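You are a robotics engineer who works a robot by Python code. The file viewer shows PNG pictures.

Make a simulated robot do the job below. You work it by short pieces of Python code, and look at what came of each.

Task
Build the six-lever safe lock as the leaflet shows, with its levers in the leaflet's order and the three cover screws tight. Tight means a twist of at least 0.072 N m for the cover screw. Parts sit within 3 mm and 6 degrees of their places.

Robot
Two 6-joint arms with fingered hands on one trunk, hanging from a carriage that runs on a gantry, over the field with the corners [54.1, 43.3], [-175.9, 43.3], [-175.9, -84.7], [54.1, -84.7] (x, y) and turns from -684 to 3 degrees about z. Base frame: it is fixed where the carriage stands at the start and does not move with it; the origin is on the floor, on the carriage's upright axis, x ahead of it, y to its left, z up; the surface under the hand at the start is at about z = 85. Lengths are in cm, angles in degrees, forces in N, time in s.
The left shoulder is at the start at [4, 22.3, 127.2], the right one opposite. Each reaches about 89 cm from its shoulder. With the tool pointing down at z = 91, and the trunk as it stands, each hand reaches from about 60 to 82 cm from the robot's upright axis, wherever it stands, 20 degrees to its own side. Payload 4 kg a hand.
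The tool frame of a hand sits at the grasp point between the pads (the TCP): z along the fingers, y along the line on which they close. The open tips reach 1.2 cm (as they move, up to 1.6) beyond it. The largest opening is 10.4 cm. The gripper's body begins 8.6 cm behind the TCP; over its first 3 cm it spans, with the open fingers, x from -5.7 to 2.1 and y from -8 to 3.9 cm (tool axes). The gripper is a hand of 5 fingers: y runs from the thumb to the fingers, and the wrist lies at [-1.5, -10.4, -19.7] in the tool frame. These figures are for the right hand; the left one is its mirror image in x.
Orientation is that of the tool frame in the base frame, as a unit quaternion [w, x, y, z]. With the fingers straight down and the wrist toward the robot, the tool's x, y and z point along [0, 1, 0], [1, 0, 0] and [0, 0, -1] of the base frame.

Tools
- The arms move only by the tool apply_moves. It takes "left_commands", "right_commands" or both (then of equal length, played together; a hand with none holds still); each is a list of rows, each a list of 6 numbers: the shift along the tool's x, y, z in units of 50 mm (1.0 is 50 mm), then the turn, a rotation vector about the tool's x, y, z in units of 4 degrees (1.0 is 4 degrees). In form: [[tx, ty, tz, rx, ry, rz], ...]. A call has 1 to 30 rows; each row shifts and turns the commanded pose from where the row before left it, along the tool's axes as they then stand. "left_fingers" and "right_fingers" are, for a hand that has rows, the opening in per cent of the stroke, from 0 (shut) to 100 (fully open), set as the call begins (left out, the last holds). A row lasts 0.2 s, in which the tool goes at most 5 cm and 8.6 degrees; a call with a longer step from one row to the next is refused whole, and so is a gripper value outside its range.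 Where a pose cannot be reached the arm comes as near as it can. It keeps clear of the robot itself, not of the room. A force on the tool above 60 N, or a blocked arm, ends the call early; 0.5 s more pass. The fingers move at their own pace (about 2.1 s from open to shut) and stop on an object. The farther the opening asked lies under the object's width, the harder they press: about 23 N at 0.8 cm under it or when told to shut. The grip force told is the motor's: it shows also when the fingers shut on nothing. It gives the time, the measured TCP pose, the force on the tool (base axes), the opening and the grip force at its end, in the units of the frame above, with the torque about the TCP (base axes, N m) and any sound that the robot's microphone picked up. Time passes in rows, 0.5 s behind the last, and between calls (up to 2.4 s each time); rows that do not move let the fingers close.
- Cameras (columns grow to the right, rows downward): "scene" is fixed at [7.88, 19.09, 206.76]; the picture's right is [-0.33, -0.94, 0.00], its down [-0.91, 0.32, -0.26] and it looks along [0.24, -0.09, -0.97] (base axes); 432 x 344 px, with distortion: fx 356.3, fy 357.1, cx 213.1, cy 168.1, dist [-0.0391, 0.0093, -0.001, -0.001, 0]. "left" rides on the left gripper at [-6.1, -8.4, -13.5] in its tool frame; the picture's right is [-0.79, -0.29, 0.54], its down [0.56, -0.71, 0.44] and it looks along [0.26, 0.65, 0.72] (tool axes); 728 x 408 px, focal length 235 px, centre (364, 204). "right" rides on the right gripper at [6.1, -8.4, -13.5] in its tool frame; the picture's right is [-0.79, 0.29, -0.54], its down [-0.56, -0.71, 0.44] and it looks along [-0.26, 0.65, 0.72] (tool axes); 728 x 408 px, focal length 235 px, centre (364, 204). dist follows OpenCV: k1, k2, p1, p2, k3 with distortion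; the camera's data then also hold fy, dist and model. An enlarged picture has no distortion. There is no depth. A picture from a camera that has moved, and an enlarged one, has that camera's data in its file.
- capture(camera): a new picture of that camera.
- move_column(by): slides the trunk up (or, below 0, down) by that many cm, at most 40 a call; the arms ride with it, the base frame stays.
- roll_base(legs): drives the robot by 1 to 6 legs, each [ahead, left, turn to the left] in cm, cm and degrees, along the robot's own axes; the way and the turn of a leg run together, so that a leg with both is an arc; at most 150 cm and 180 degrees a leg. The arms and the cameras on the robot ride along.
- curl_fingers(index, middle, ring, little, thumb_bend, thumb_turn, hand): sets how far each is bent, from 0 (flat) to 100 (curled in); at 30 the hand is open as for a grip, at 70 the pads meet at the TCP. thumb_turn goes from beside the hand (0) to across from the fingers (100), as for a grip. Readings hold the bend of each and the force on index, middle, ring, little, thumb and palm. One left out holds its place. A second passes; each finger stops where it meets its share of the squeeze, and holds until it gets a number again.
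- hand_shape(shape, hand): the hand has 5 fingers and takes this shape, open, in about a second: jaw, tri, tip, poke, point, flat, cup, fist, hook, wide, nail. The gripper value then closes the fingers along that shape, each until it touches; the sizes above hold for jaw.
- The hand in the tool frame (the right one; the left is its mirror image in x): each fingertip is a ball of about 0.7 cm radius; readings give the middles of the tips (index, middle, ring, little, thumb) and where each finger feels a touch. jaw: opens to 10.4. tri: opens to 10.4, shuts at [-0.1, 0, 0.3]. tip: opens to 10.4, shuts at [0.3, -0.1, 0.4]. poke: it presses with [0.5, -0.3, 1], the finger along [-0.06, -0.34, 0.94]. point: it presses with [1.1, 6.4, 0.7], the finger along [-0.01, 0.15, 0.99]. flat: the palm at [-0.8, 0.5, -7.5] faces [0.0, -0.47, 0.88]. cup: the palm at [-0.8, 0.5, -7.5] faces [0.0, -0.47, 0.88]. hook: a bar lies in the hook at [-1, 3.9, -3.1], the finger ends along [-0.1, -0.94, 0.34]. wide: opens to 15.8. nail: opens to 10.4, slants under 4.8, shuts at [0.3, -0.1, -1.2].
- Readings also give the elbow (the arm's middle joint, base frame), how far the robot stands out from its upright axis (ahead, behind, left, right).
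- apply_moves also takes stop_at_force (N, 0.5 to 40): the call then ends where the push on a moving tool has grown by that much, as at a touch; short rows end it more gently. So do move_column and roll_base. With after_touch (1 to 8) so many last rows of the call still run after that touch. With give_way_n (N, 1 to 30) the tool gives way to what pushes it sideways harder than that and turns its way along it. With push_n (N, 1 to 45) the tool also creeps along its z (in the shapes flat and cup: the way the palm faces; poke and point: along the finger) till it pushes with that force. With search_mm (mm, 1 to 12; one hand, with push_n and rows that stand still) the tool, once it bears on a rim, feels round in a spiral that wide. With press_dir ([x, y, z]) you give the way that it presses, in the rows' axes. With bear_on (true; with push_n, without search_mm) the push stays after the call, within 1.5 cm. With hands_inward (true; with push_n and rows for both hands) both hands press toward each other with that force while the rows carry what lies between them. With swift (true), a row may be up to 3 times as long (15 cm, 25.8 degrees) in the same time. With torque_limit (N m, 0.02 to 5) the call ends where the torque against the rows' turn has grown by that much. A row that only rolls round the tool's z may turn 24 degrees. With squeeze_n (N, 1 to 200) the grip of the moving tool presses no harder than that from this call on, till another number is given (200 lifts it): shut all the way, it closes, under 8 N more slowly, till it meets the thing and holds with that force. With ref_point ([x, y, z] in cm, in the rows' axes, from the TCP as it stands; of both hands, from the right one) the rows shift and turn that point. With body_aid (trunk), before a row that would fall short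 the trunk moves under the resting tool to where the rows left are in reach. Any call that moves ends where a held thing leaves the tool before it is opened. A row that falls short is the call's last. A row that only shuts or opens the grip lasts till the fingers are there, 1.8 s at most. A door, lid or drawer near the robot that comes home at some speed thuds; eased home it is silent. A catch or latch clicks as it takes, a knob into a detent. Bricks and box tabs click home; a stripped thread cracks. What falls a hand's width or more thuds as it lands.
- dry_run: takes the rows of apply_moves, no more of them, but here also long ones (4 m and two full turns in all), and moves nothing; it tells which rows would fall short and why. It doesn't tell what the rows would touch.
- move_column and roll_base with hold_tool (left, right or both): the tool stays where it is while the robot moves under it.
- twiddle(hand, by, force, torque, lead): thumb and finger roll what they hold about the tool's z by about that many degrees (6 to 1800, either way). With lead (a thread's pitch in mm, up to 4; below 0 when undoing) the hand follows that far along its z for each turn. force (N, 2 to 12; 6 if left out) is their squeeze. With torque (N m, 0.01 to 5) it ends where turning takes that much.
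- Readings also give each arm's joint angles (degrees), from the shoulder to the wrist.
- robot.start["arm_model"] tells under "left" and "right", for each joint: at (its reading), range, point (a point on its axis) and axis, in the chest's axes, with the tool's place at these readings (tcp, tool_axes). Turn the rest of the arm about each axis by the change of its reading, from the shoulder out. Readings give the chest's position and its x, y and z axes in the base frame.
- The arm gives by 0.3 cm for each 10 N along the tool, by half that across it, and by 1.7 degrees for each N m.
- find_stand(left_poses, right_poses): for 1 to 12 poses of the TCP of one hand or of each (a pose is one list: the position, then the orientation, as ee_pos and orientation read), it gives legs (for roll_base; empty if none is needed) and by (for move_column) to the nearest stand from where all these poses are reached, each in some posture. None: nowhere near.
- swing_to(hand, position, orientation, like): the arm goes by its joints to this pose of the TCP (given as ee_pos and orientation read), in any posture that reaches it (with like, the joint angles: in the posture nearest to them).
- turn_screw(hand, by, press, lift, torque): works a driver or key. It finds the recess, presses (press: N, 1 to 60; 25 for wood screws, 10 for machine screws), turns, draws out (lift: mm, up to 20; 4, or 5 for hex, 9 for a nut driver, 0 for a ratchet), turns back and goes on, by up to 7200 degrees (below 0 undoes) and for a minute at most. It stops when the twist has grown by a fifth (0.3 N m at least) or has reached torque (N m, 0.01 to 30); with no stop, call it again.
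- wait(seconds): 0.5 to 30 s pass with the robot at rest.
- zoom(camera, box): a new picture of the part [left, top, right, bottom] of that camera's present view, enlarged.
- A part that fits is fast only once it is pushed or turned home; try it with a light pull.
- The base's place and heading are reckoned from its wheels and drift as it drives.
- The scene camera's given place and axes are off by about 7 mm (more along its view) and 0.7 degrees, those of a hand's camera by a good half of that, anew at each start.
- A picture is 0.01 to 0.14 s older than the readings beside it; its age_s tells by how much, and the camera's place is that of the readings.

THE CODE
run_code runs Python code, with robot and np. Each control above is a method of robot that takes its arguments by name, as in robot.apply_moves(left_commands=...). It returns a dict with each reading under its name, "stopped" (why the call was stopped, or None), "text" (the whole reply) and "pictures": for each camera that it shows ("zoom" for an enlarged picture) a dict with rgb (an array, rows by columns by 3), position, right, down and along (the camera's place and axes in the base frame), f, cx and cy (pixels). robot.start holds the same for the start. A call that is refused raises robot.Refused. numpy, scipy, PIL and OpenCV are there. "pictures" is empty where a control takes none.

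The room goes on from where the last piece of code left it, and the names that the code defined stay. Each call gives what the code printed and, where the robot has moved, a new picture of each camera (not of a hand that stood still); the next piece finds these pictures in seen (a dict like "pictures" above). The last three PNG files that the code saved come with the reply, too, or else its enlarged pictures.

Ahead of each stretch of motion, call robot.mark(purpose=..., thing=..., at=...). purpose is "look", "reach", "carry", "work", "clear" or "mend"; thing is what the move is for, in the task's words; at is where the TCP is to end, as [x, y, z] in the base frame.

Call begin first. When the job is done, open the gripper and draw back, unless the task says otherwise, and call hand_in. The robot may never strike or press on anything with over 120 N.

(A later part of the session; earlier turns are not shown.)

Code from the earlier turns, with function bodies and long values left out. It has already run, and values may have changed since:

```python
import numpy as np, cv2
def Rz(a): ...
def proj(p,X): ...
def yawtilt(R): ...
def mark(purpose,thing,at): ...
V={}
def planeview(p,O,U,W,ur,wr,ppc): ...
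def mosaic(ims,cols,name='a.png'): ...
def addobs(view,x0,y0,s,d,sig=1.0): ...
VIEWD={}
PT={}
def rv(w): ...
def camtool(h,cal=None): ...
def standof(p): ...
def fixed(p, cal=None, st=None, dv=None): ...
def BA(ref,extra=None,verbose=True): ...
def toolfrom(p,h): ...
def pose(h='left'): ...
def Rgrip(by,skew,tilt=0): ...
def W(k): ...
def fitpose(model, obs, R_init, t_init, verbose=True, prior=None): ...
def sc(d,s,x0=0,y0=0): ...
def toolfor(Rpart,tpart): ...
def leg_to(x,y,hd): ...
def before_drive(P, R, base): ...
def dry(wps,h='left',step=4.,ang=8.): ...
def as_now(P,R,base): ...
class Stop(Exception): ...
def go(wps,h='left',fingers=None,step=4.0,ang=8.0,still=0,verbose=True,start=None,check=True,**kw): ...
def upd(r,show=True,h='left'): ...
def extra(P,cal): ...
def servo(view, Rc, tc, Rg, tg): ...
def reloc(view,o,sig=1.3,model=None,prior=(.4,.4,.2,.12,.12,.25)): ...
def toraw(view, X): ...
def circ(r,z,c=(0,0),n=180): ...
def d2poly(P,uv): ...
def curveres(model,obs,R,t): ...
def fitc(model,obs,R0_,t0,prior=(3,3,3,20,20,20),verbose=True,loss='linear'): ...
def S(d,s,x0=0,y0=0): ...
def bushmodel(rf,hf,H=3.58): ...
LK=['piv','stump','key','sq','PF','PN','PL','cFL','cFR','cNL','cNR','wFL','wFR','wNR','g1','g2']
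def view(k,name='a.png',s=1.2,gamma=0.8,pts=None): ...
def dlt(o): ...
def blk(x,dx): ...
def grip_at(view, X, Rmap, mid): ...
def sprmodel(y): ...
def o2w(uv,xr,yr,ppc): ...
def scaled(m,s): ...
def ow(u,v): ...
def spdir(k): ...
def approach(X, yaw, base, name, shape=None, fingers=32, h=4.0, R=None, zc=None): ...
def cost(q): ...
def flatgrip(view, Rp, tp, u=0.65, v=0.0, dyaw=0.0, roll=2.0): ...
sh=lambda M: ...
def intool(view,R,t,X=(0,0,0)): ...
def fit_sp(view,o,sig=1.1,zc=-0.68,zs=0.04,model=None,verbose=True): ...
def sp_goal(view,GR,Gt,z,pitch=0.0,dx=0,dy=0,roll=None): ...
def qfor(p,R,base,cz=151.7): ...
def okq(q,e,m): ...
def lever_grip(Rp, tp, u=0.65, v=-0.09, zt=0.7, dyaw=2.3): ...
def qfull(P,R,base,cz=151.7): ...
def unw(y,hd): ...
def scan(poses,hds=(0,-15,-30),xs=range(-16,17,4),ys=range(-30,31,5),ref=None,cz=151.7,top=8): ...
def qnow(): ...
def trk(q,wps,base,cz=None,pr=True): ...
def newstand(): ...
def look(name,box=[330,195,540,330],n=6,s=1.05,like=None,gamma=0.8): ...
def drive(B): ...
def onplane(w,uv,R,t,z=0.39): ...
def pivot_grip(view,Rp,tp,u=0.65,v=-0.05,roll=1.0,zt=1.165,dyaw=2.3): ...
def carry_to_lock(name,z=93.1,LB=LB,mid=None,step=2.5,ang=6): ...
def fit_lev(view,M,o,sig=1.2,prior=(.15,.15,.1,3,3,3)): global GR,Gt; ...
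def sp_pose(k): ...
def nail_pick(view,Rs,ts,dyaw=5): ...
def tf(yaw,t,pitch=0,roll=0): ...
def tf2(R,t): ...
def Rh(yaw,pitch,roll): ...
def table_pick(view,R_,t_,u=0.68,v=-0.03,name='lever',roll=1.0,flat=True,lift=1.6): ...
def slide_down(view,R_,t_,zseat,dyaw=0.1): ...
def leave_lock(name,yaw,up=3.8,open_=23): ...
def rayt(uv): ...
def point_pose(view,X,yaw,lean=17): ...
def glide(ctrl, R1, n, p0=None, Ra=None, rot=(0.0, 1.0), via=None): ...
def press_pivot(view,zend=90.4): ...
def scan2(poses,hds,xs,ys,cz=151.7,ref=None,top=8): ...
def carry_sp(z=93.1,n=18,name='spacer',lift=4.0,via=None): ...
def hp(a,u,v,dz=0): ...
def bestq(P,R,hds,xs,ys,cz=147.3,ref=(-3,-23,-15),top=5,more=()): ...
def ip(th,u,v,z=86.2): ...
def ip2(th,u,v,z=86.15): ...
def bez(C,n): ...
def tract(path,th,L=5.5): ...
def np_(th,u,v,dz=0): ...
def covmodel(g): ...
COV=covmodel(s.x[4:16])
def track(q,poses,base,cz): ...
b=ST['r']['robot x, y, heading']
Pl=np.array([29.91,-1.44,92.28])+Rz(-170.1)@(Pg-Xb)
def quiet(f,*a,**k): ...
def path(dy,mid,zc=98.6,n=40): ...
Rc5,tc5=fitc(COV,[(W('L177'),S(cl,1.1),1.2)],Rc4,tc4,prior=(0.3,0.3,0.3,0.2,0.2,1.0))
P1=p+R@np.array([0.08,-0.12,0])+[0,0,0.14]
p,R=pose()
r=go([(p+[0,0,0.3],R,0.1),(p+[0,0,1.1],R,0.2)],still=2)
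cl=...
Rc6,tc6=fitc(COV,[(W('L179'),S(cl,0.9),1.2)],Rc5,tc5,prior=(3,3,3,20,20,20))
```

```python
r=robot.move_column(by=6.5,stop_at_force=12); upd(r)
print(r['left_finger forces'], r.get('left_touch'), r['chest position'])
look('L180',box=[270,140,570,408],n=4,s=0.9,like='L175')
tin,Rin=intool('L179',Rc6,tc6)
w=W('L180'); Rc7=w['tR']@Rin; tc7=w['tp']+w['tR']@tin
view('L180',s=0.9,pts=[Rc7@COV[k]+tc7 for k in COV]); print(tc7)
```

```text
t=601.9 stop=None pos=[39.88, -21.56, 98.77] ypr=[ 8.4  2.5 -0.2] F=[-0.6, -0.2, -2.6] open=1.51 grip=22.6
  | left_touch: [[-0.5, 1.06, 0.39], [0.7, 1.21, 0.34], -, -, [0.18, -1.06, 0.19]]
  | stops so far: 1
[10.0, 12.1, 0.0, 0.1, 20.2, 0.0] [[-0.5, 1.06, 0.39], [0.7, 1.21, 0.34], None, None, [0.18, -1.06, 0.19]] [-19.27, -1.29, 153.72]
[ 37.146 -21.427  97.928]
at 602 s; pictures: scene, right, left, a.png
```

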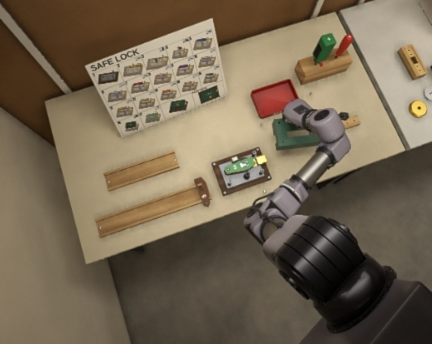

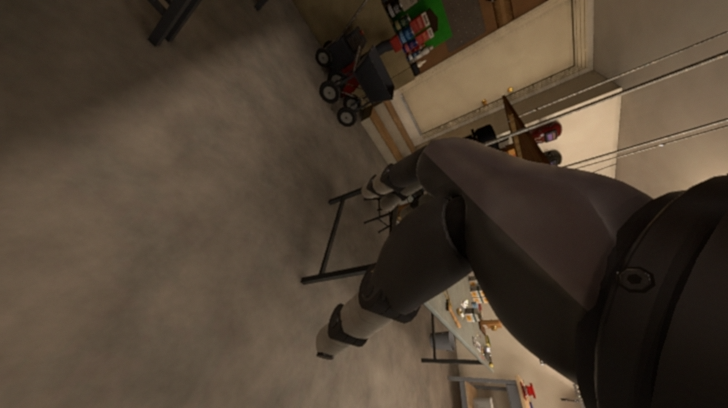

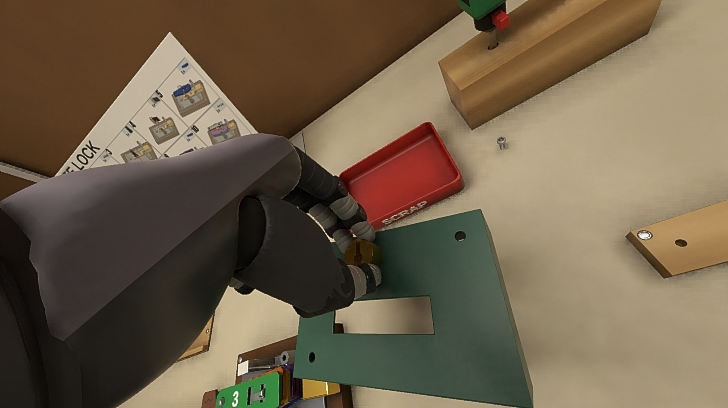

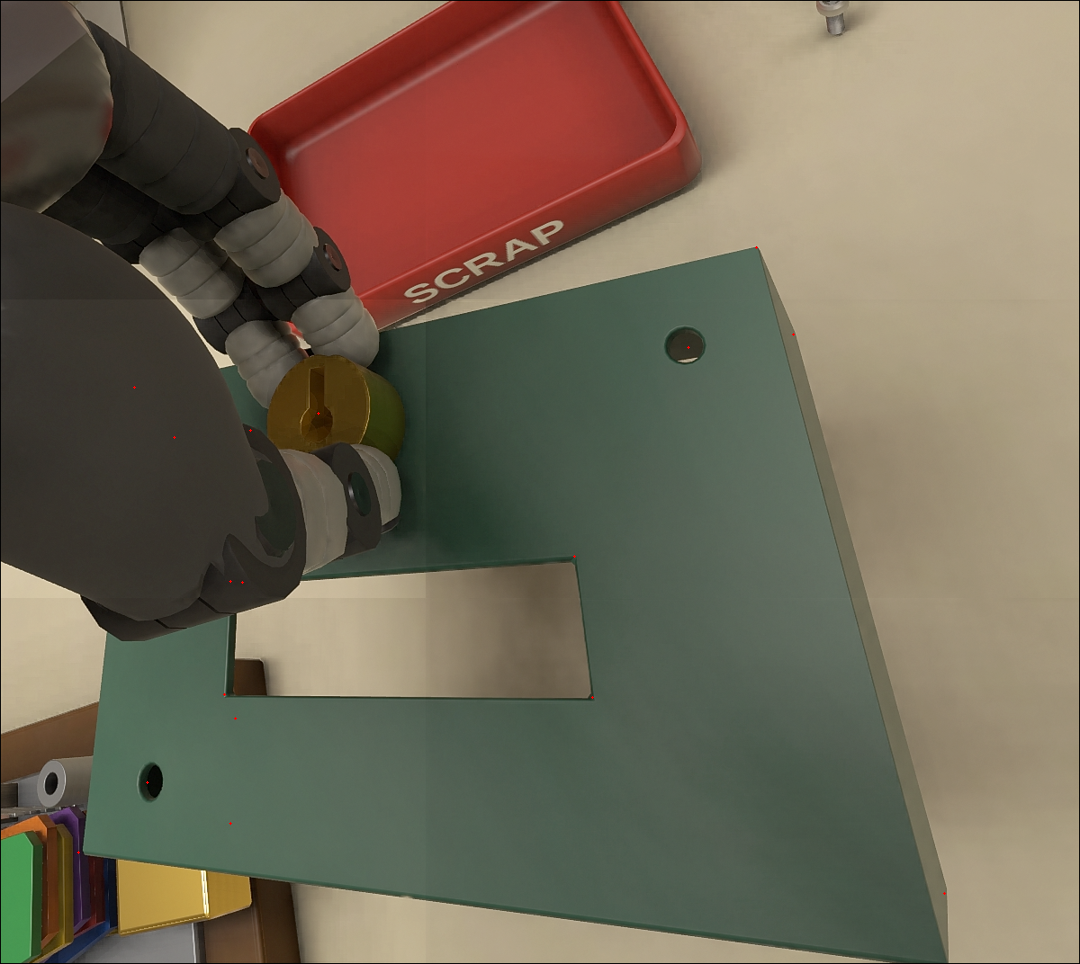

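```python
Pa,Ra_=servo('L180',Rc7,tc7,np.eye(3),np.array([32.85,-4.9,97.9]))
p,R=pose(); print(Pa,yawtilt(Ra_))
wps=glide([(p+Pa)/2+[-1.5,-1,0.4],Pa],Ra_,30)
print([np.round(yawtilt(w_[1])[0]) for w_ in wps])
trk(qnow(),wps,b,153.7)
mark('carry','cover',Pa)
r=go(wps,ang=8.5)
print(r['left_finger forces'], r.get('left_touch'), r['left_joint angles'])
look('L181',box=[270,100,620,408],n=4,s=0.9,like='L175')
w=W('L181'); Rc8=w['tR']@Rin; tc8=w['tp']+w['tR']@tin
view('L181',s=0.9,pts=[Rc8@COV[k]+tc8 for k in COV]+[PT[k] for k in LK]); print(tc8)
```

```text
[30.065 -5.571 98.725] [-158.64     2.33     0.353]
[np.float64(6.0), np.float64(4.0), np.float64(0.0), np.float64(-4.0), np.float64(-9.0), np.float64(-14.0), np.float64(-19.0), np.float64(-25.0), np.float64(-32.0), np.float64(-39.0), np.float64(-46.0), np.float64(-53.0), np.float64(-60.0), np.float64(-68.0), np.float64(-75.0), np.float64(-83.0), np.float64(-90.0), np.float64(-97.0), np.float64(-105.0), np.float64(-112.0), np.float64(-118.0), np.float64(-125.0), np.float64(-131.0), np.float64(-136.0), np.float64(-142.0), np.float64(-146.0), np.float64(-150.0), np.float64(-154.0), np.float64(-157.0), np.float64(-159.0)]
q [-24.  52. 101.  86. -73. -96.] margin 36 J2min 13 err 0.00 ymax 24 maxstep 10
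t=608.2 stop=None pos=[29.97, -5.53, 98.68] ypr=[-158.5    2.1    0.4] F=[-0.6, 0.0, -2.1] open=1.48 grip=23.0
  | left_touch: [[-0.49, 1.17, 0.45], [0.65, 1.22, 0.38], -, -, [0.07, -1.14, 0.35]]
  | stops so far: 1
[11.6, 11.2, 0.0, 0.0, 20.0, 0.0] [[-0.49, 1.17, 0.45], [0.65, 1.22, 0.38], None, None, [0.07, -1.14, 0.35]] [-24.2, 52.4, 0.0, 101.2, 85.7, -72.5, -95.8]
[32.597 -4.848 97.839]
at 608 s; pictures: scene, left, a.png
```

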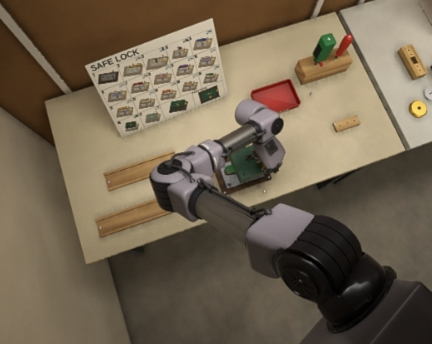

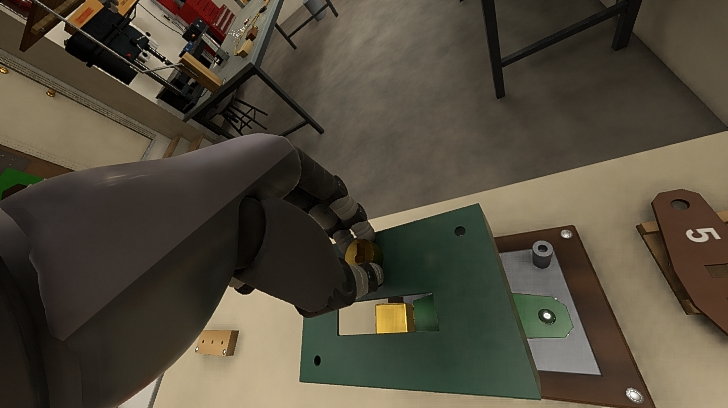

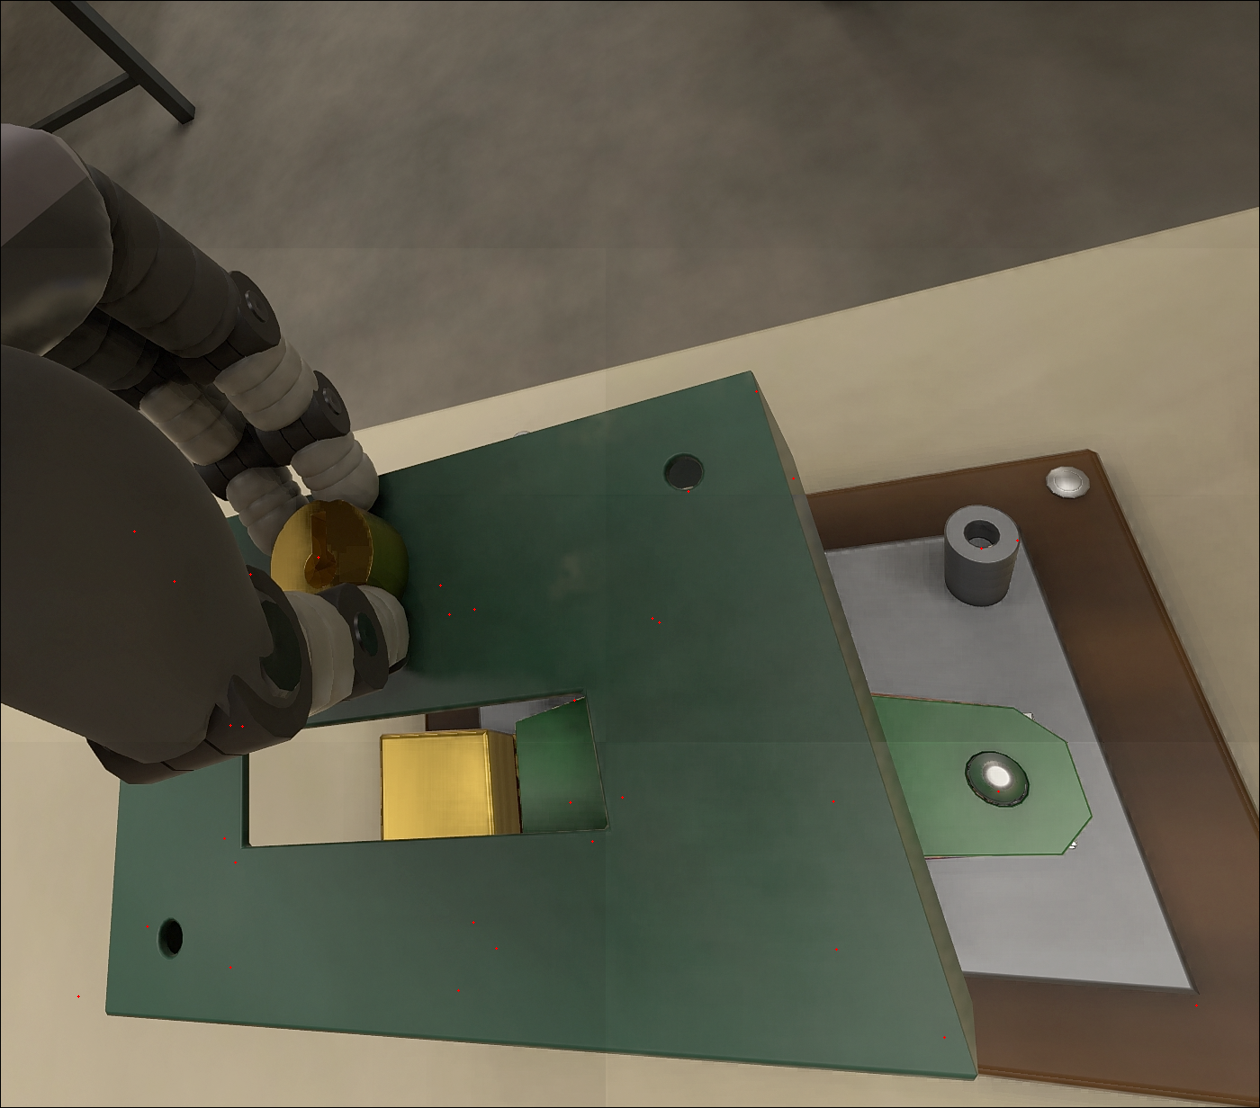

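```python
look('L182',box=[440,190,680,408],n=4,s=1.1,like='L175')
print(LK)
```

```text
['piv', 'stump', 'key', 'sq', 'PF', 'PN', 'PL', 'cFL', 'cFR', 'cNL', 'cNR', 'wFL', 'wFR', 'wNR', 'g1', 'g2', 'bushtop']
at 608 s; pictures: a.png
```

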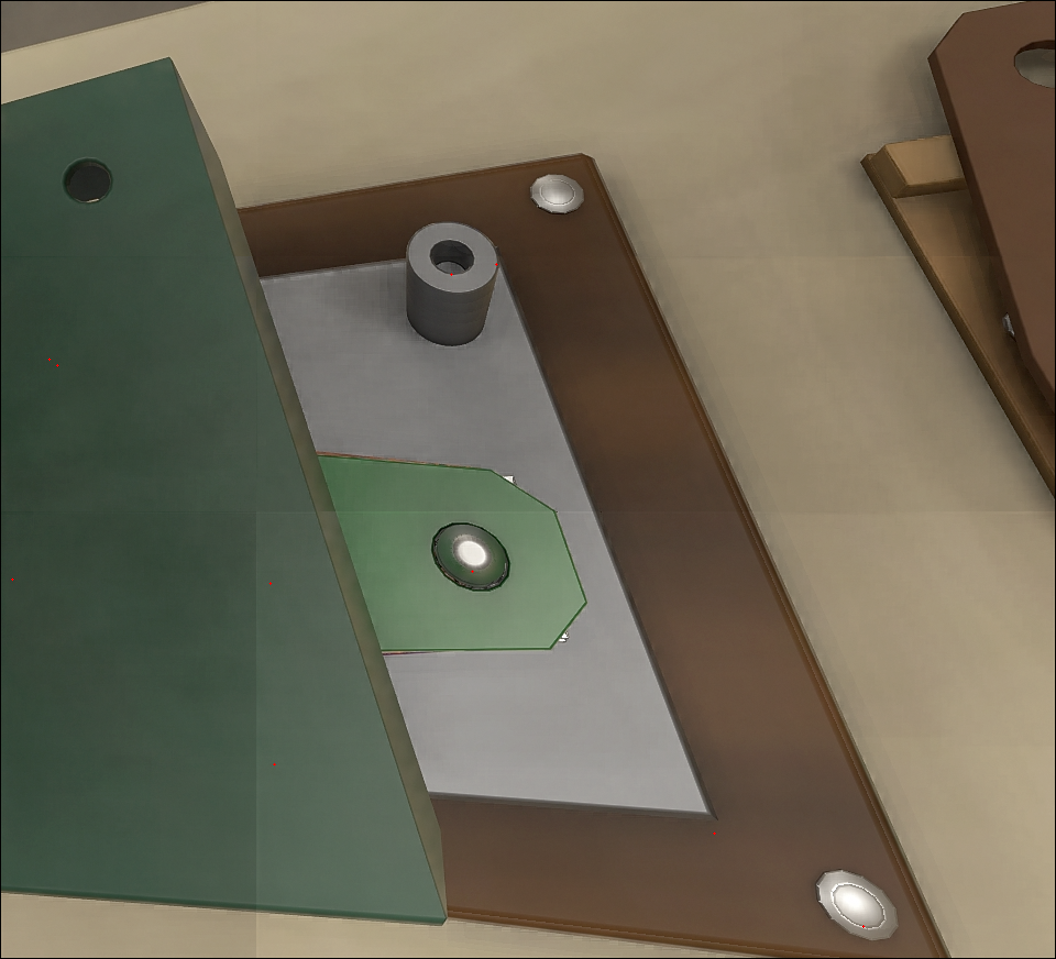

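```python
print('wNL' in PT, PT.get('wNL'), PT['cFL'],PT['cNL'],PT['cFR'],PT['cNR'])
o=S({'PL':(452,257),'piv':(471,555),'cFL':(714,817),'wFL':(857,904),'wNL':(557,193)},1.1)
print(reloc('L182',o,prior=(0.6,0.6,0.4,0.3,0.3,0.6)))
VIEWD['L181']=VIEWD['L182'].copy()
cl={'PL':(684,471),'PF':(171,937),'wiNL':(585,690),'wiFL':(609,830),'wiFR':(242,848),'kNL':(751,371),'kFR':(106,1013),'bNL':(792,456),'kFL':(977,1079)}
Rc8,tc8=fitc(COV,[(W('L181'),S(cl,0.9),1.2)],Rc8,tc8,prior=(3,3,3,20,20,20))
tin,Rin=intool('L181',Rc8,tc8); print(tin,Rin, intool('L181',Rc8,tc8,COV['boss']*[1,1,0])[0])
w=W('L181'); print(np.round(proj(w,[Rc8@COV[k]+tc8 for k in cl])*0.9-np.array(list(cl.values())),1))
w=W('L182'); print(np.round(proj(w,[PT[k] for k in o])-np.array(list(o.values())),1))
```

```text
True [27.352  7.542 87.504] [37.125  6.217 87.767] [28.332  6.255 87.767] [37.04  -7.56  87.765] [28.279 -7.504 87.767]
reloc L182 [ 0.222 -0.057  0.069  0.164 -0.259  0.118] px [1.4 1.2 3.4 2.9 0.1]
None
t [32.789 -4.725 97.64 ] ypr [2.598 1.355 1.387] rms 1.20 max 2.6 sd [0.01 0.01 0.02 0.16 0.25 0.06]
[ 0.206 -2.845  1.219] [[ 0.325 -0.945  0.039]
 [-0.944 -0.326 -0.055]
 [ 0.064 -0.019 -0.998]] [0.052 0.064 1.053]
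[[ 2.8  2.7]
 [-0.2  2.1]
 [-0.3 -1. ]
 [ 0.4 -0.8]
 [ 0.7 -0.9]
 [-1.5 -1.4]
 [-0.6  0.1]
 [ 0.8 -0.9]
 [-1.2  0.3]]
[[-0.5  1.3]
 [ 0.6 -1. ]
 [-2.5 -2.3]
 [ 2.2  1.9]
 [ 0.1  0.1]]
at 608 s; pictures: none, as the robot has not moved
```

```python
RG=Rz(-0.3); TG=np.array([32.755,-0.60,92.28])
Pa,Ra_=servo('L181',Rc8,tc8,RG,TG+[0.15,0,5.0])
p,R=pose(); print(p,Pa,yawtilt(Ra_))
wps=glide([(p+Pa)/2+[0,0.6,0.25],Pa],Ra_,9)
mark('carry','cover',Pa-[0,0,5])
r=go(wps,ang=8.5,still=1)
print(r['left_finger forces'], r.get('left_touch'), r['left_joint angles'])
look('L183',box=[270,170,630,408],n=4,s=1.0,like='L182')
w=W('L183'); Rc9=w['tR']@Rin; tc9=w['tp']+w['tR']@tin
view('L183',s=1.0,pts=[Rc9@COV[k]+tc9 for k in COV]+[PT[k] for k in LK+['wNL']]); print(tc9)
```

```text
[29.799 -5.53  98.673] [29.856 -1.24  98.251] [-161.338    2.839    2.312]
t=610.3 stop=None pos=[30.1, -1.34, 98.28] ypr=[-161.2    3.3    2.1] F=[-0.5, -0.7, -2.1] open=1.46 grip=22.7
  | left_touch: [[-0.47, 1.13, 0.47], [0.68, 1.18, 0.46], -, -, [0.12, -1.13, 0.26]]
  | stops so far: 1
[11.3, 11.8, 0.0, 0.0, 20.5, 0.0] [[-0.47, 1.13, 0.47], [0.68, 1.18, 0.46], None, None, [0.12, -1.13, 0.26]] [-33.5, 59.2, 0.0, 102.7, 90.8, -63.5, -102.2]
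[33.182 -0.719 97.256]
at 610 s; pictures: scene, left, a.png
```

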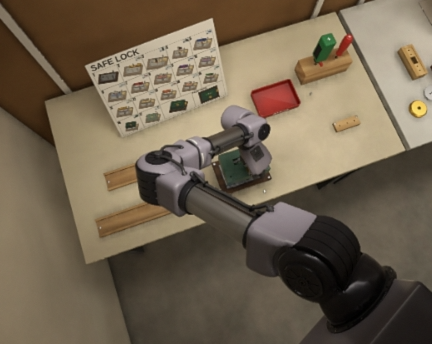

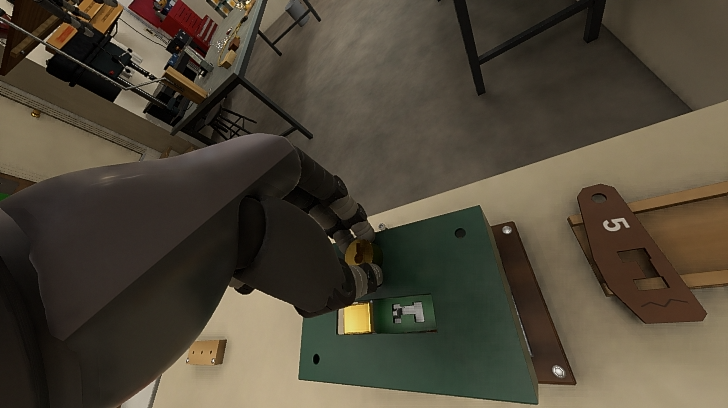

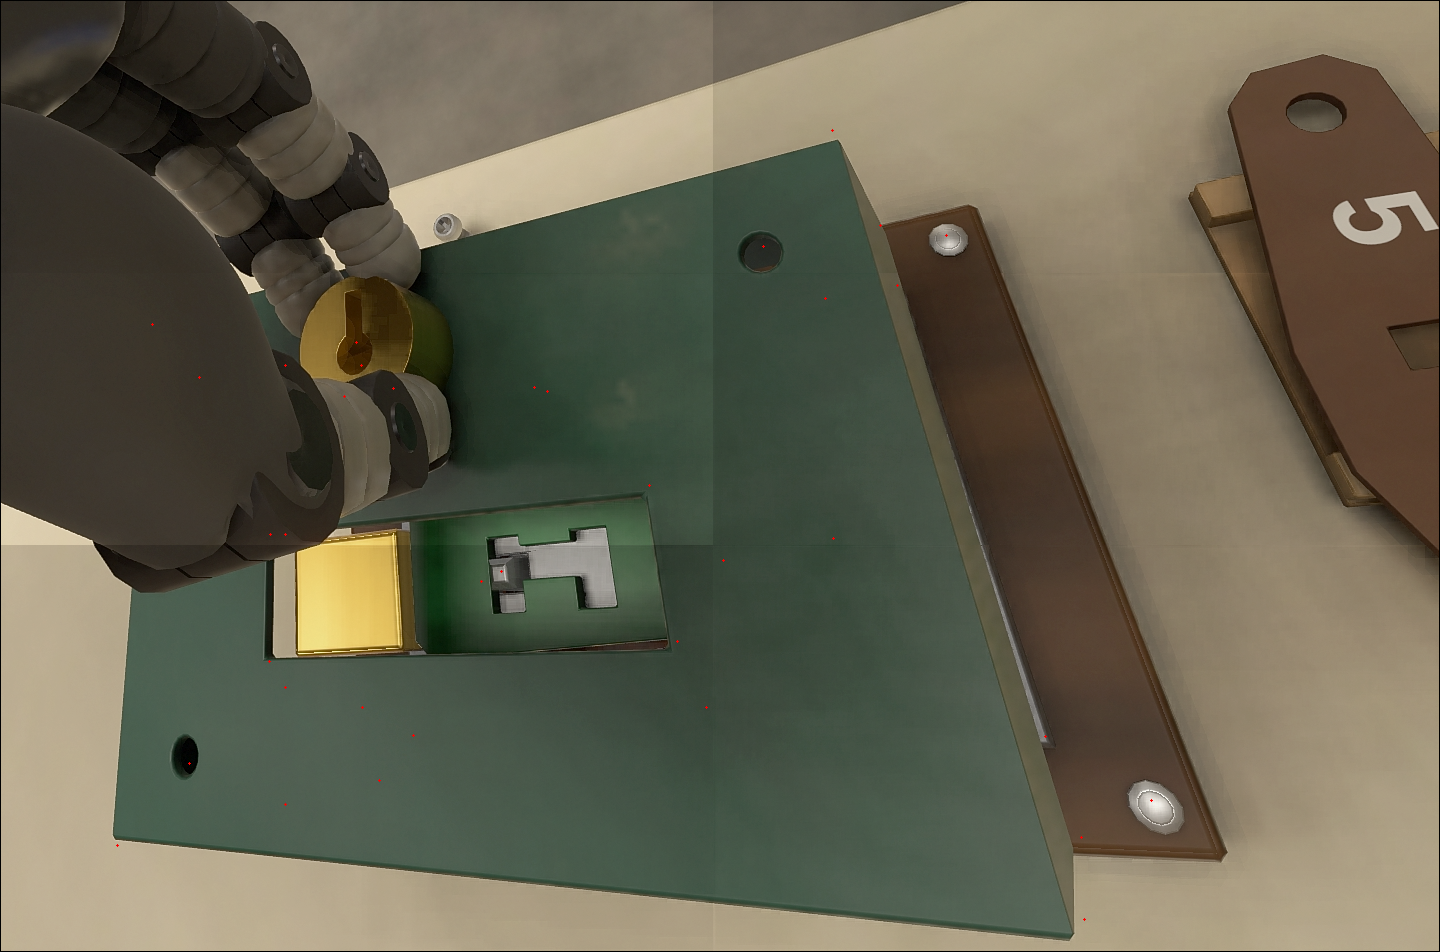

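```python
o=S({'stump':(502,574),'cFL':(1052,745),'wFL':(1156,807),'wNL':(948,240)},1.0)
reloc('L183',o,prior=(0.6,0.6,0.4,0.2,0.2,0.4))
cl={'PL':(761,252),'PF':(185,756),'wiNL':(647,492),'wiFL':(671,651),'wiFR':(264,660),'kNL':(839,140),'kFR':(113,837),'kFL':(1073,940),'boss':(357,340)}
COV['PL']=np.array([-3.33,5.72,0])
Rc9,tc9=fitc(COV,[(W('L183'),S(cl,1.0),1.2)],Rc9,tc9,prior=(3,3,3,20,20,20))
tin,Rin=intool('L183',Rc9,tc9); print(intool('L183',Rc9,tc9,COV['boss']*[1,1,0])[0])
w=W('L183'); print(np.round(proj(w,[Rc9@COV[k]+tc9 for k in cl])-np.array(list(cl.values())),1))
for k in ['bNR','bNL','bFL','bFR']: print(k,np.round(Rc9@COV[k]+tc9,2),np.round(Rc9@COV[k]+tc9-(RG@COV[k]+TG),2))
```

```text
reloc L183 [ 0.187 -0.063  0.062  0.055  0.145  0.029] px [1.8 3.1 1.7 1.6]
t [33.166 -0.788 97.236] ypr [-1.494 -0.299  0.447] rms 0.86 max 1.9 sd [0.01 0.01 0.02 0.22 0.46 0.07]
[0.053 0.055 1.062]
[[ 0.5  0.5]
 [-0.3  1.1]
 [-0.3  0.6]
 [-0.2 -1.5]
 [ 1.4 -2.1]
 [-0.4 -0.7]
 [-1.1 -0.6]
 [ 0.5  0.3]
 [-0.3  2.3]]
bNR [28.19 -7.9  92.37] [ 0.29 -0.05  4.87]
bNL [28.57  6.55 92.49] [ 0.59 -0.05  4.99]
bFL [38.04  6.3  92.54] [ 0.58 -0.25  5.04]
bFR [37.66 -8.15 92.42] [ 0.28 -0.25  4.92]
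at 610 s; pictures: none, as the robot has not moved
```

```python
def rservo(view,Rc,tc,Rg,tg):
    P,R=servo(view,Rc,tc,Rg,tg); p0,R0_=V[view]['tp'],V[view]['tR']; p,Rn=pose()
    return p+Rn@R0_.T@(P-p0), Rn@R0_.T@R
Pa,Ra_=rservo('L183',Rc9,tc9,RG,TG+[0.15,0,4.6])
p,R=pose(); print(p,V['L183']['tp'],Pa,yawtilt(Ra_))
r=go([(Pa,Ra_,0.15),(Pa-[0,0,1.5],Ra_,0.2)],ang=0.6,stop_at_force=2.5)
print(r['left_finger forces'], r.get('left_touch'))
look('L184',box=[270,170,630,408],n=4,s=1.0,like='L183')
w=W('L184'); Rc9=w['tR']@Rin; tc9=w['tp']+w['tR']@tin
view('L184',s=1.0,pts=[Rc9@COV[k]+tc9 for k in COV]+[PT[k] for k in ['stump','cFL','wFL','wNL']]); print(tc9)
```

```text
[30.119 -1.367 98.214] [30.119 -1.367 98.214] [29.879 -1.23  97.877] [-160.06     2.919    2.495]
t=612.9 stop=None pos=[29.77, -1.21, 96.45] ypr=[-159.9    2.8    2.4] F=[-0.4, 0.0, -3.3] open=1.46 grip=23.6
  | left_touch: [[-0.42, 1.08, 0.4], [0.63, 1.22, 0.46], -, -, [0.08, -1.03, 0.33]]
  | stops so far: 1
[11.3, 11.8, 0.0, 0.0, 20.4, 0.1] [[-0.42, 1.08, 0.4], [0.63, 1.22, 0.46], None, None, [0.08, -1.03, 0.33]]
[32.848 -0.577 95.362]
at 613 s; pictures: scene, left, a.png
```

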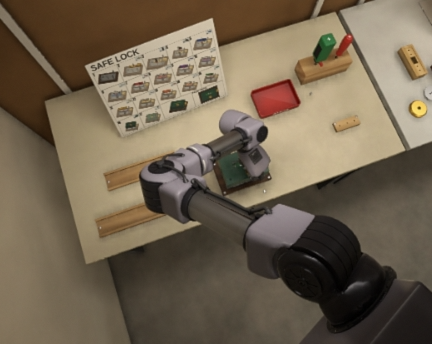

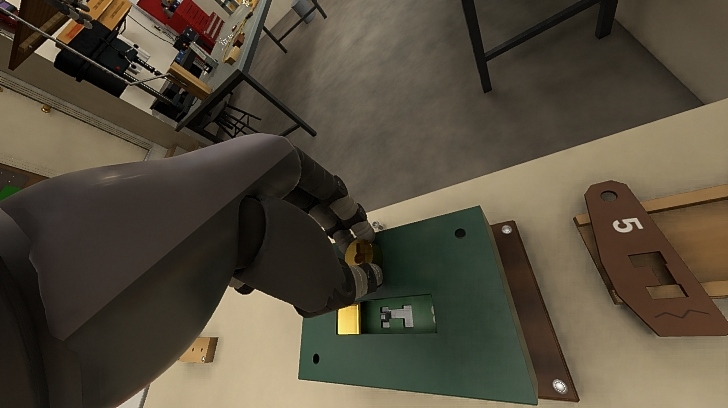

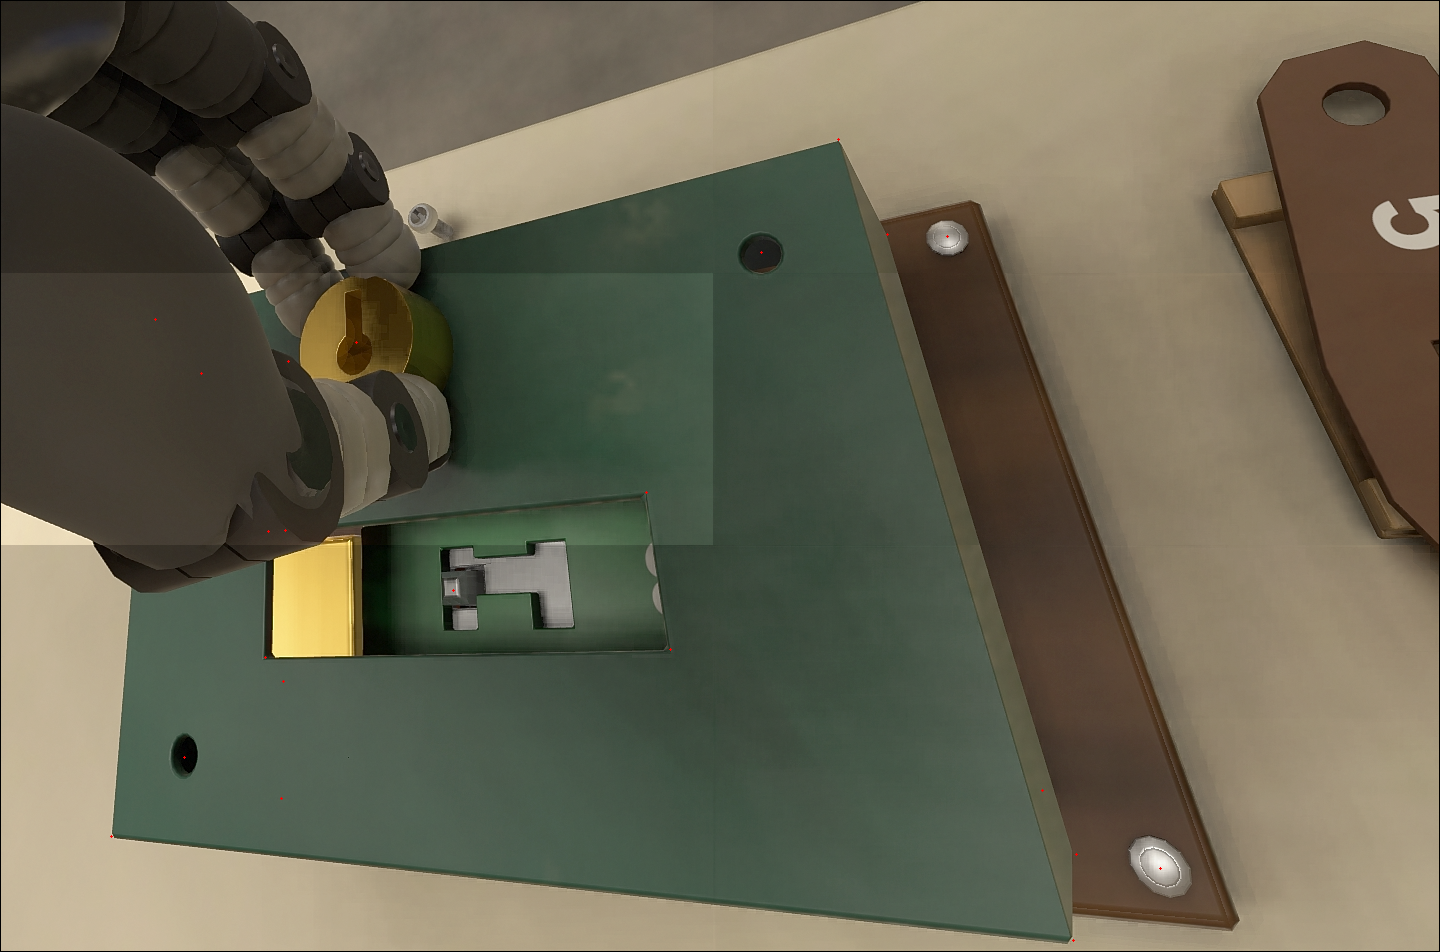

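```python
o=S({'stump':(453,589),'wFL':(1160,866),'wNL':(947,237)},1.0)
reloc('L184',o,prior=(0.6,0.6,0.4,0.15,0.15,0.3))
cl={'PL':(761,253),'PF':(184,755),'wiNL':(646,492),'wiFL':(670,651),'wiFR':(263,659),'kNL':(839,141),'kFR':(112,836),'kFL':(1071,942),'boss':(357,340)}
Rc9,tc9=fitc(COV,[(W('L184'),S(cl,1.0),1.2)],Rc9,tc9,prior=(3,3,3,20,20,20))
tin,Rin=intool('L184',Rc9,tc9)
for k in ['bNR','bNL','bFL','bFR']: print(k,np.round(Rc9@COV[k]+tc9,2),np.round(Rc9@COV[k]+tc9-(RG@COV[k]+TG),2))
Pa,Ra_=rservo('L184',Rc9,tc9,RG,TG+[0.02,0,2.6])
r=go([(Pa,Ra_,0.2),(Pa-[0,0,2.0],Ra_,0.2)],ang=0.6,stop_at_force=2.5)
print(r['left_finger forces'], r.get('left_touch'))
look('L185',box=[270,170,630,408],n=4,s=1.0,like='L184')
w=W('L185'); Rc9=w['tR']@Rin; tc9=w['tp']+w['tR']@tin
view('L185',s=1.0,pts=[Rc9@COV[k]+tc9 for k in COV]+[PT[k] for k in ['stump','cFL','wFL','wNL','PL','PF']]); print(tc9)
```

```text
reloc L184 [ 0.194 -0.056  0.089  0.018  0.054  0.055] px [1.  0.8 1.3]
t [32.854 -0.582 95.393] ypr [-0.377 -0.306  0.042] rms 0.81 max 1.7 sd [0.01 0.01 0.02 0.22 0.46 0.07]
bNR [28.02 -7.82 90.58] [0.11 0.03 3.08]
bNL [28.11  6.63 90.59] [0.13 0.03 3.09]
bFL [37.59  6.57 90.64] [0.13 0.02 3.14]
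bFR [37.5  -7.89 90.63] [0.11 0.02 3.13]
t=616.0 stop=None pos=[29.55, -1.3, 93.9] ypr=[-159.9    2.5    2.4] F=[0.1, 0.0, -3.0] open=1.46 grip=23.2
  | left_touch: [[-0.44, 1.15, 0.31], [0.71, 1.17, 0.35], -, -, [0.01, -1.09, 0.35]]
  | stops so far: 1
[11.2, 12.0, 0.0, 0.0, 20.5, 0.0] [[-0.44, 1.15, 0.31], [0.71, 1.17, 0.35], None, None, [0.01, -1.09, 0.35]]
[32.714 -0.525 92.871]
at 616 s; pictures: scene, left, a.png
```

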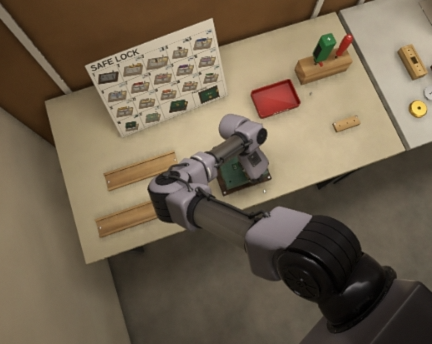

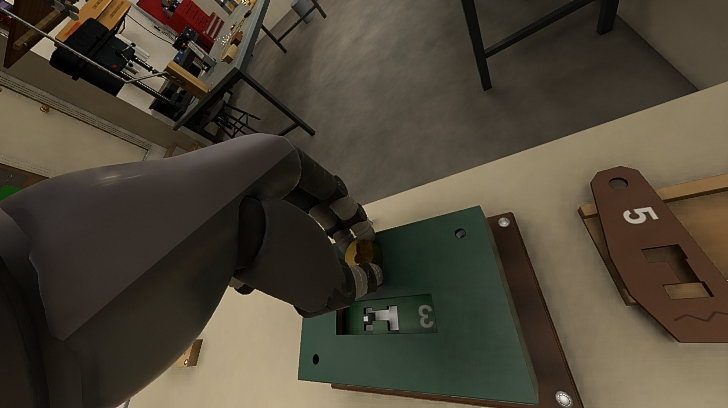

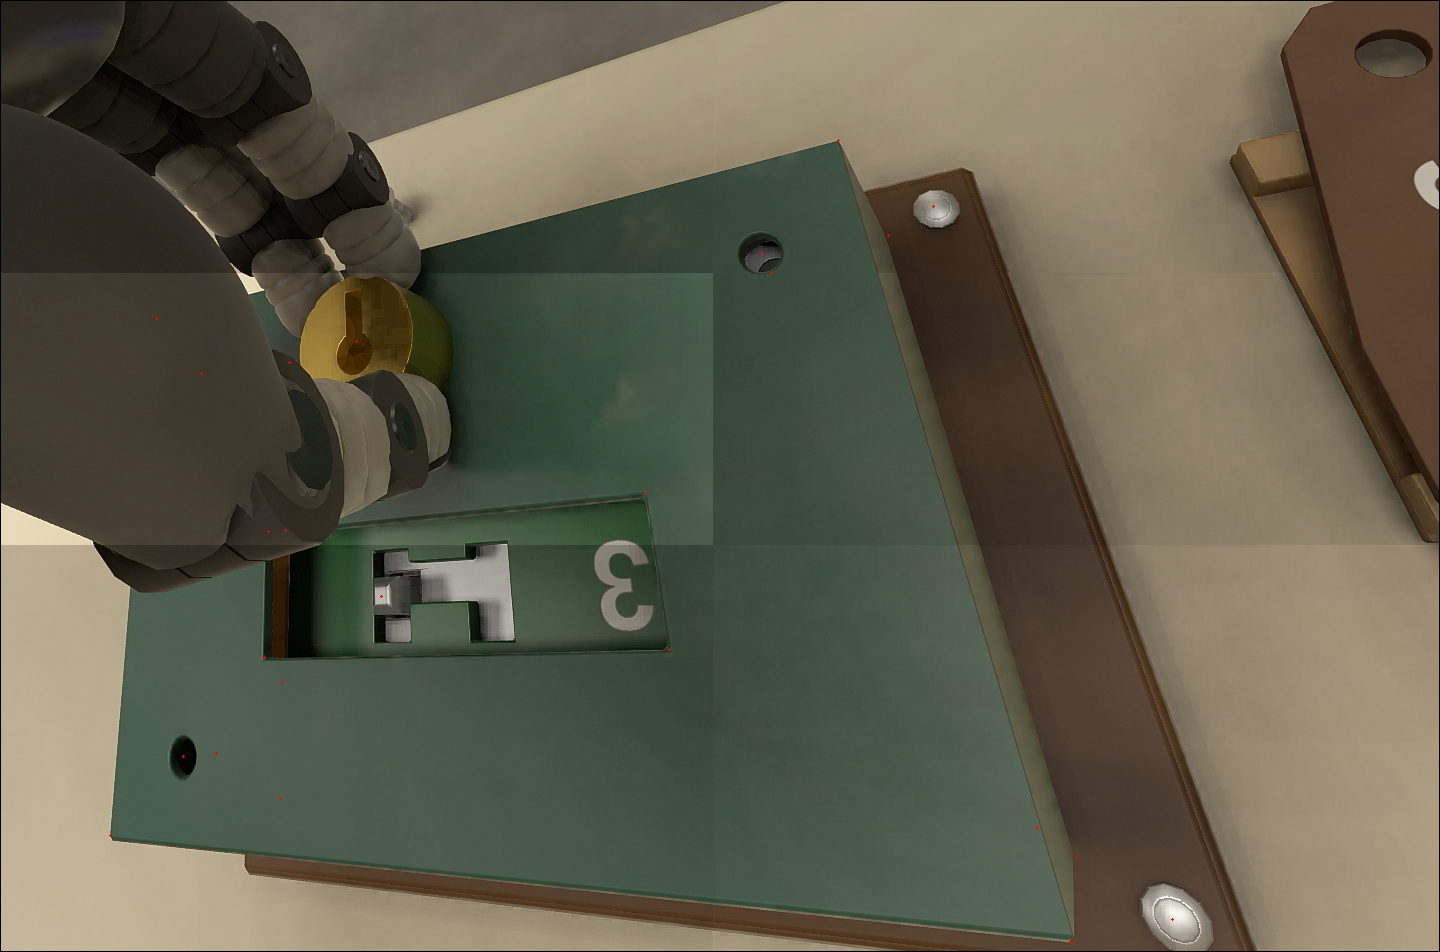

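```python
o=S({'stump':(382,595),'wFL':(1177,918),'wNL':(936,208)},1.0)
reloc('L185',o,prior=(0.6,0.6,0.4,0.15,0.15,0.3))
cl={'PL':(761,253),'PF':(183,757),'wiNL':(646,492),'wiFL':(670,652),'wiFR':(263,660),'kNL':(839,141),'kFR':(111,838),'kFL':(1071,942),'boss':(357,340)}
Rc9,tc9=fitc(COV,[(W('L185'),S(cl,1.0),1.2)],Rc9,tc9,prior=(3,3,3,20,20,20))
tin,Rin=intool('L185',Rc9,tc9)
for k in ['bNR','bNL','bFL','bFR']: print(k,np.round(Rc9@COV[k]+tc9,2),np.round(Rc9@COV[k]+tc9-(RG@COV[k]+TG),2))
Pa,Ra_=rservo('L185',Rc9,tc9,RG,TG+[0.0,0,0.45])
p,R=pose(); print(p,Pa)
r=go([(Pa,Ra_,0.1),(Pa-[0,0,0.8],Ra_,0.08)],ang=0.6,stop_at_force=4.0)
print(r['left_finger forces'], r.get('left_touch'),r['left_wrist_torque'])
look('L186',box=[270,170,630,408],n=4,s=1.0,like='L185')
w=W('L186'); Rc9=w['tR']@Rin; tc9=w['tp']+w['tR']@tin
view('L186',s=1.0,pts=[Rc9@COV[k]+tc9 for k in COV]+[PT[k] for k in ['stump','cFL','wFL','wNL','PL','PF']]); print(tc9)
```

```text
reloc L185 [ 0.202 -0.103  0.092  0.055  0.087  0.036] px [2.  1.6 2.4]
t [32.731 -0.572 92.879] ypr [-0.329  0.008 -0.099] rms 0.89 max 2.0 sd [0.01 0.01 0.02 0.22 0.46 0.07]
bNR [27.87 -7.83 88.11] [-0.03  0.02  0.61]
bNL [27.96  6.63 88.09] [-0.02  0.02  0.59]
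bFL [37.44  6.57 88.09] [-0.02  0.02  0.59]
bFR [37.35 -7.89 88.11] [-0.03  0.02  0.61]
[29.691 -1.147 93.866] [29.715 -1.178 93.716]
t=618.6 stop=stopped in row 11 (left hand): the force on the tool changed by as much as was asked; the commanded pose now lies on the row's line, as far along as the tool got pos=[29.71, -1.15, 93.4] ypr=[-159.9    2.4    2.5] F=[-0.1, 0.3, -1.4] open=1.36 grip=23.4
  | left_touch: [[-0.37, 1.08, 0.4], [0.63, 1.27, 1.11], -, -, [-0.01, -0.99, 0.18]]
  | stops so far: 1
  | stopped in row 11 (left hand): the force on the tool changed by as much as was asked; the commanded pose now lies on the row's line, as far along as the tool got
[9.7, 12.5, 0.0, 0.0, 19.9, 0.0] [[-0.37, 1.08, 0.4], [0.63, 1.27, 1.11], None, None, [-0.01, -0.99, 0.18]] [-0.04, 0.13, -0.01]
[32.805 -0.757 92.282]
at 619 s; pictures: scene, left, a.png
```

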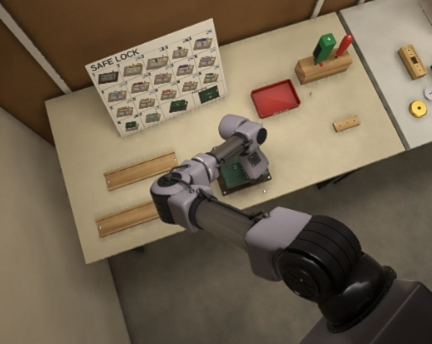

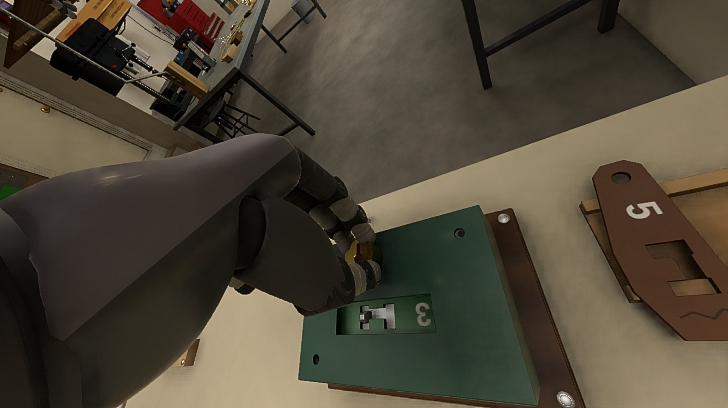

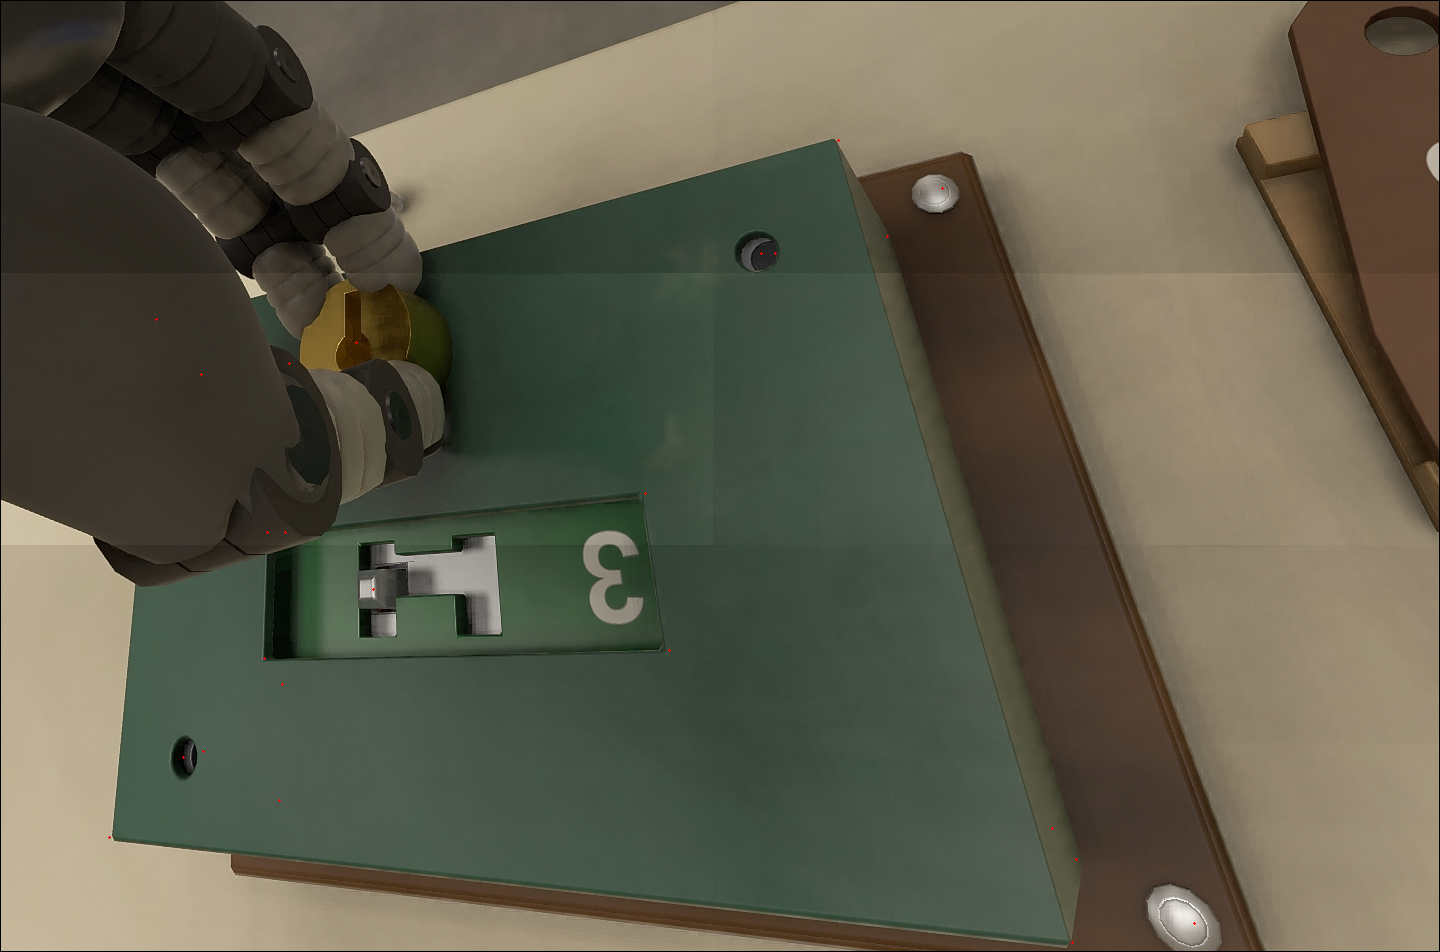

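```python
o=S({'stump':(371,589),'wFL':(1184,921),'wNL':(935,193)},1.0)
reloc('L186',o,prior=(0.6,0.6,0.4,0.15,0.15,0.3))
cl={'PL':(757,252),'PF':(184,758),'wiNL':(642,491),'wiFL':(665,651),'wiFR':(263,661),'kNL':(835,139),'kFR':(113,838),'kFL':(1066,947),'bFL':(1082,871)}
Rc9,tc9=fitc(COV,[(W('L186'),S(cl,1.0),1.2)],Rc9,tc9,prior=(3,3,3,20,20,20))
for k in ['bNR','bNL','bFL','bFR']: print(k,np.round(Rc9@COV[k]+tc9,2),np.round(Rc9@COV[k]+tc9-(RG@COV[k]+TG),2))
print(r['left_fingertips'], intool('L186',Rc9,tc9,COV['boss']*[1,1,0])[0])
look('L187',box=[435,210,485,255],n=2,s=0.9,like='L186'); import shutil; shutil.copy('a.png','b.png')
look('L188',box=[295,340,340,380],n=2,s=0.9,like='L186')
```

```text
reloc L186 [ 0.197  0.016  0.194  0.027  0.1   -0.003] px [1.2 0.9 1.6]
t [32.807 -0.683 92.381] ypr [-0.247 -1.079  0.933] rms 0.96 max 1.9 sd [0.01 0.01 0.02 0.11 0.17 0.06]
bNR [28.06 -7.86 87.39] [ 0.15 -0.01 -0.11]
bNL [28.11  6.59 87.63] [ 0.13 -0.01  0.13]
bFL [37.59  6.55 87.81] [ 0.13 -0.    0.31]
bFR [37.53 -7.9  87.57] [ 0.15 -0.    0.07]
[[-0.71, 1.29, 0.27], [0.96, 1.53, 0.35], [2.73, -0.49, -6.49], [4.32, -0.74, -7.04], [0.06, -1.27, 0.16]] [0.109 0.064 1.147]
at 619 s; pictures: b.png, a.png
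```

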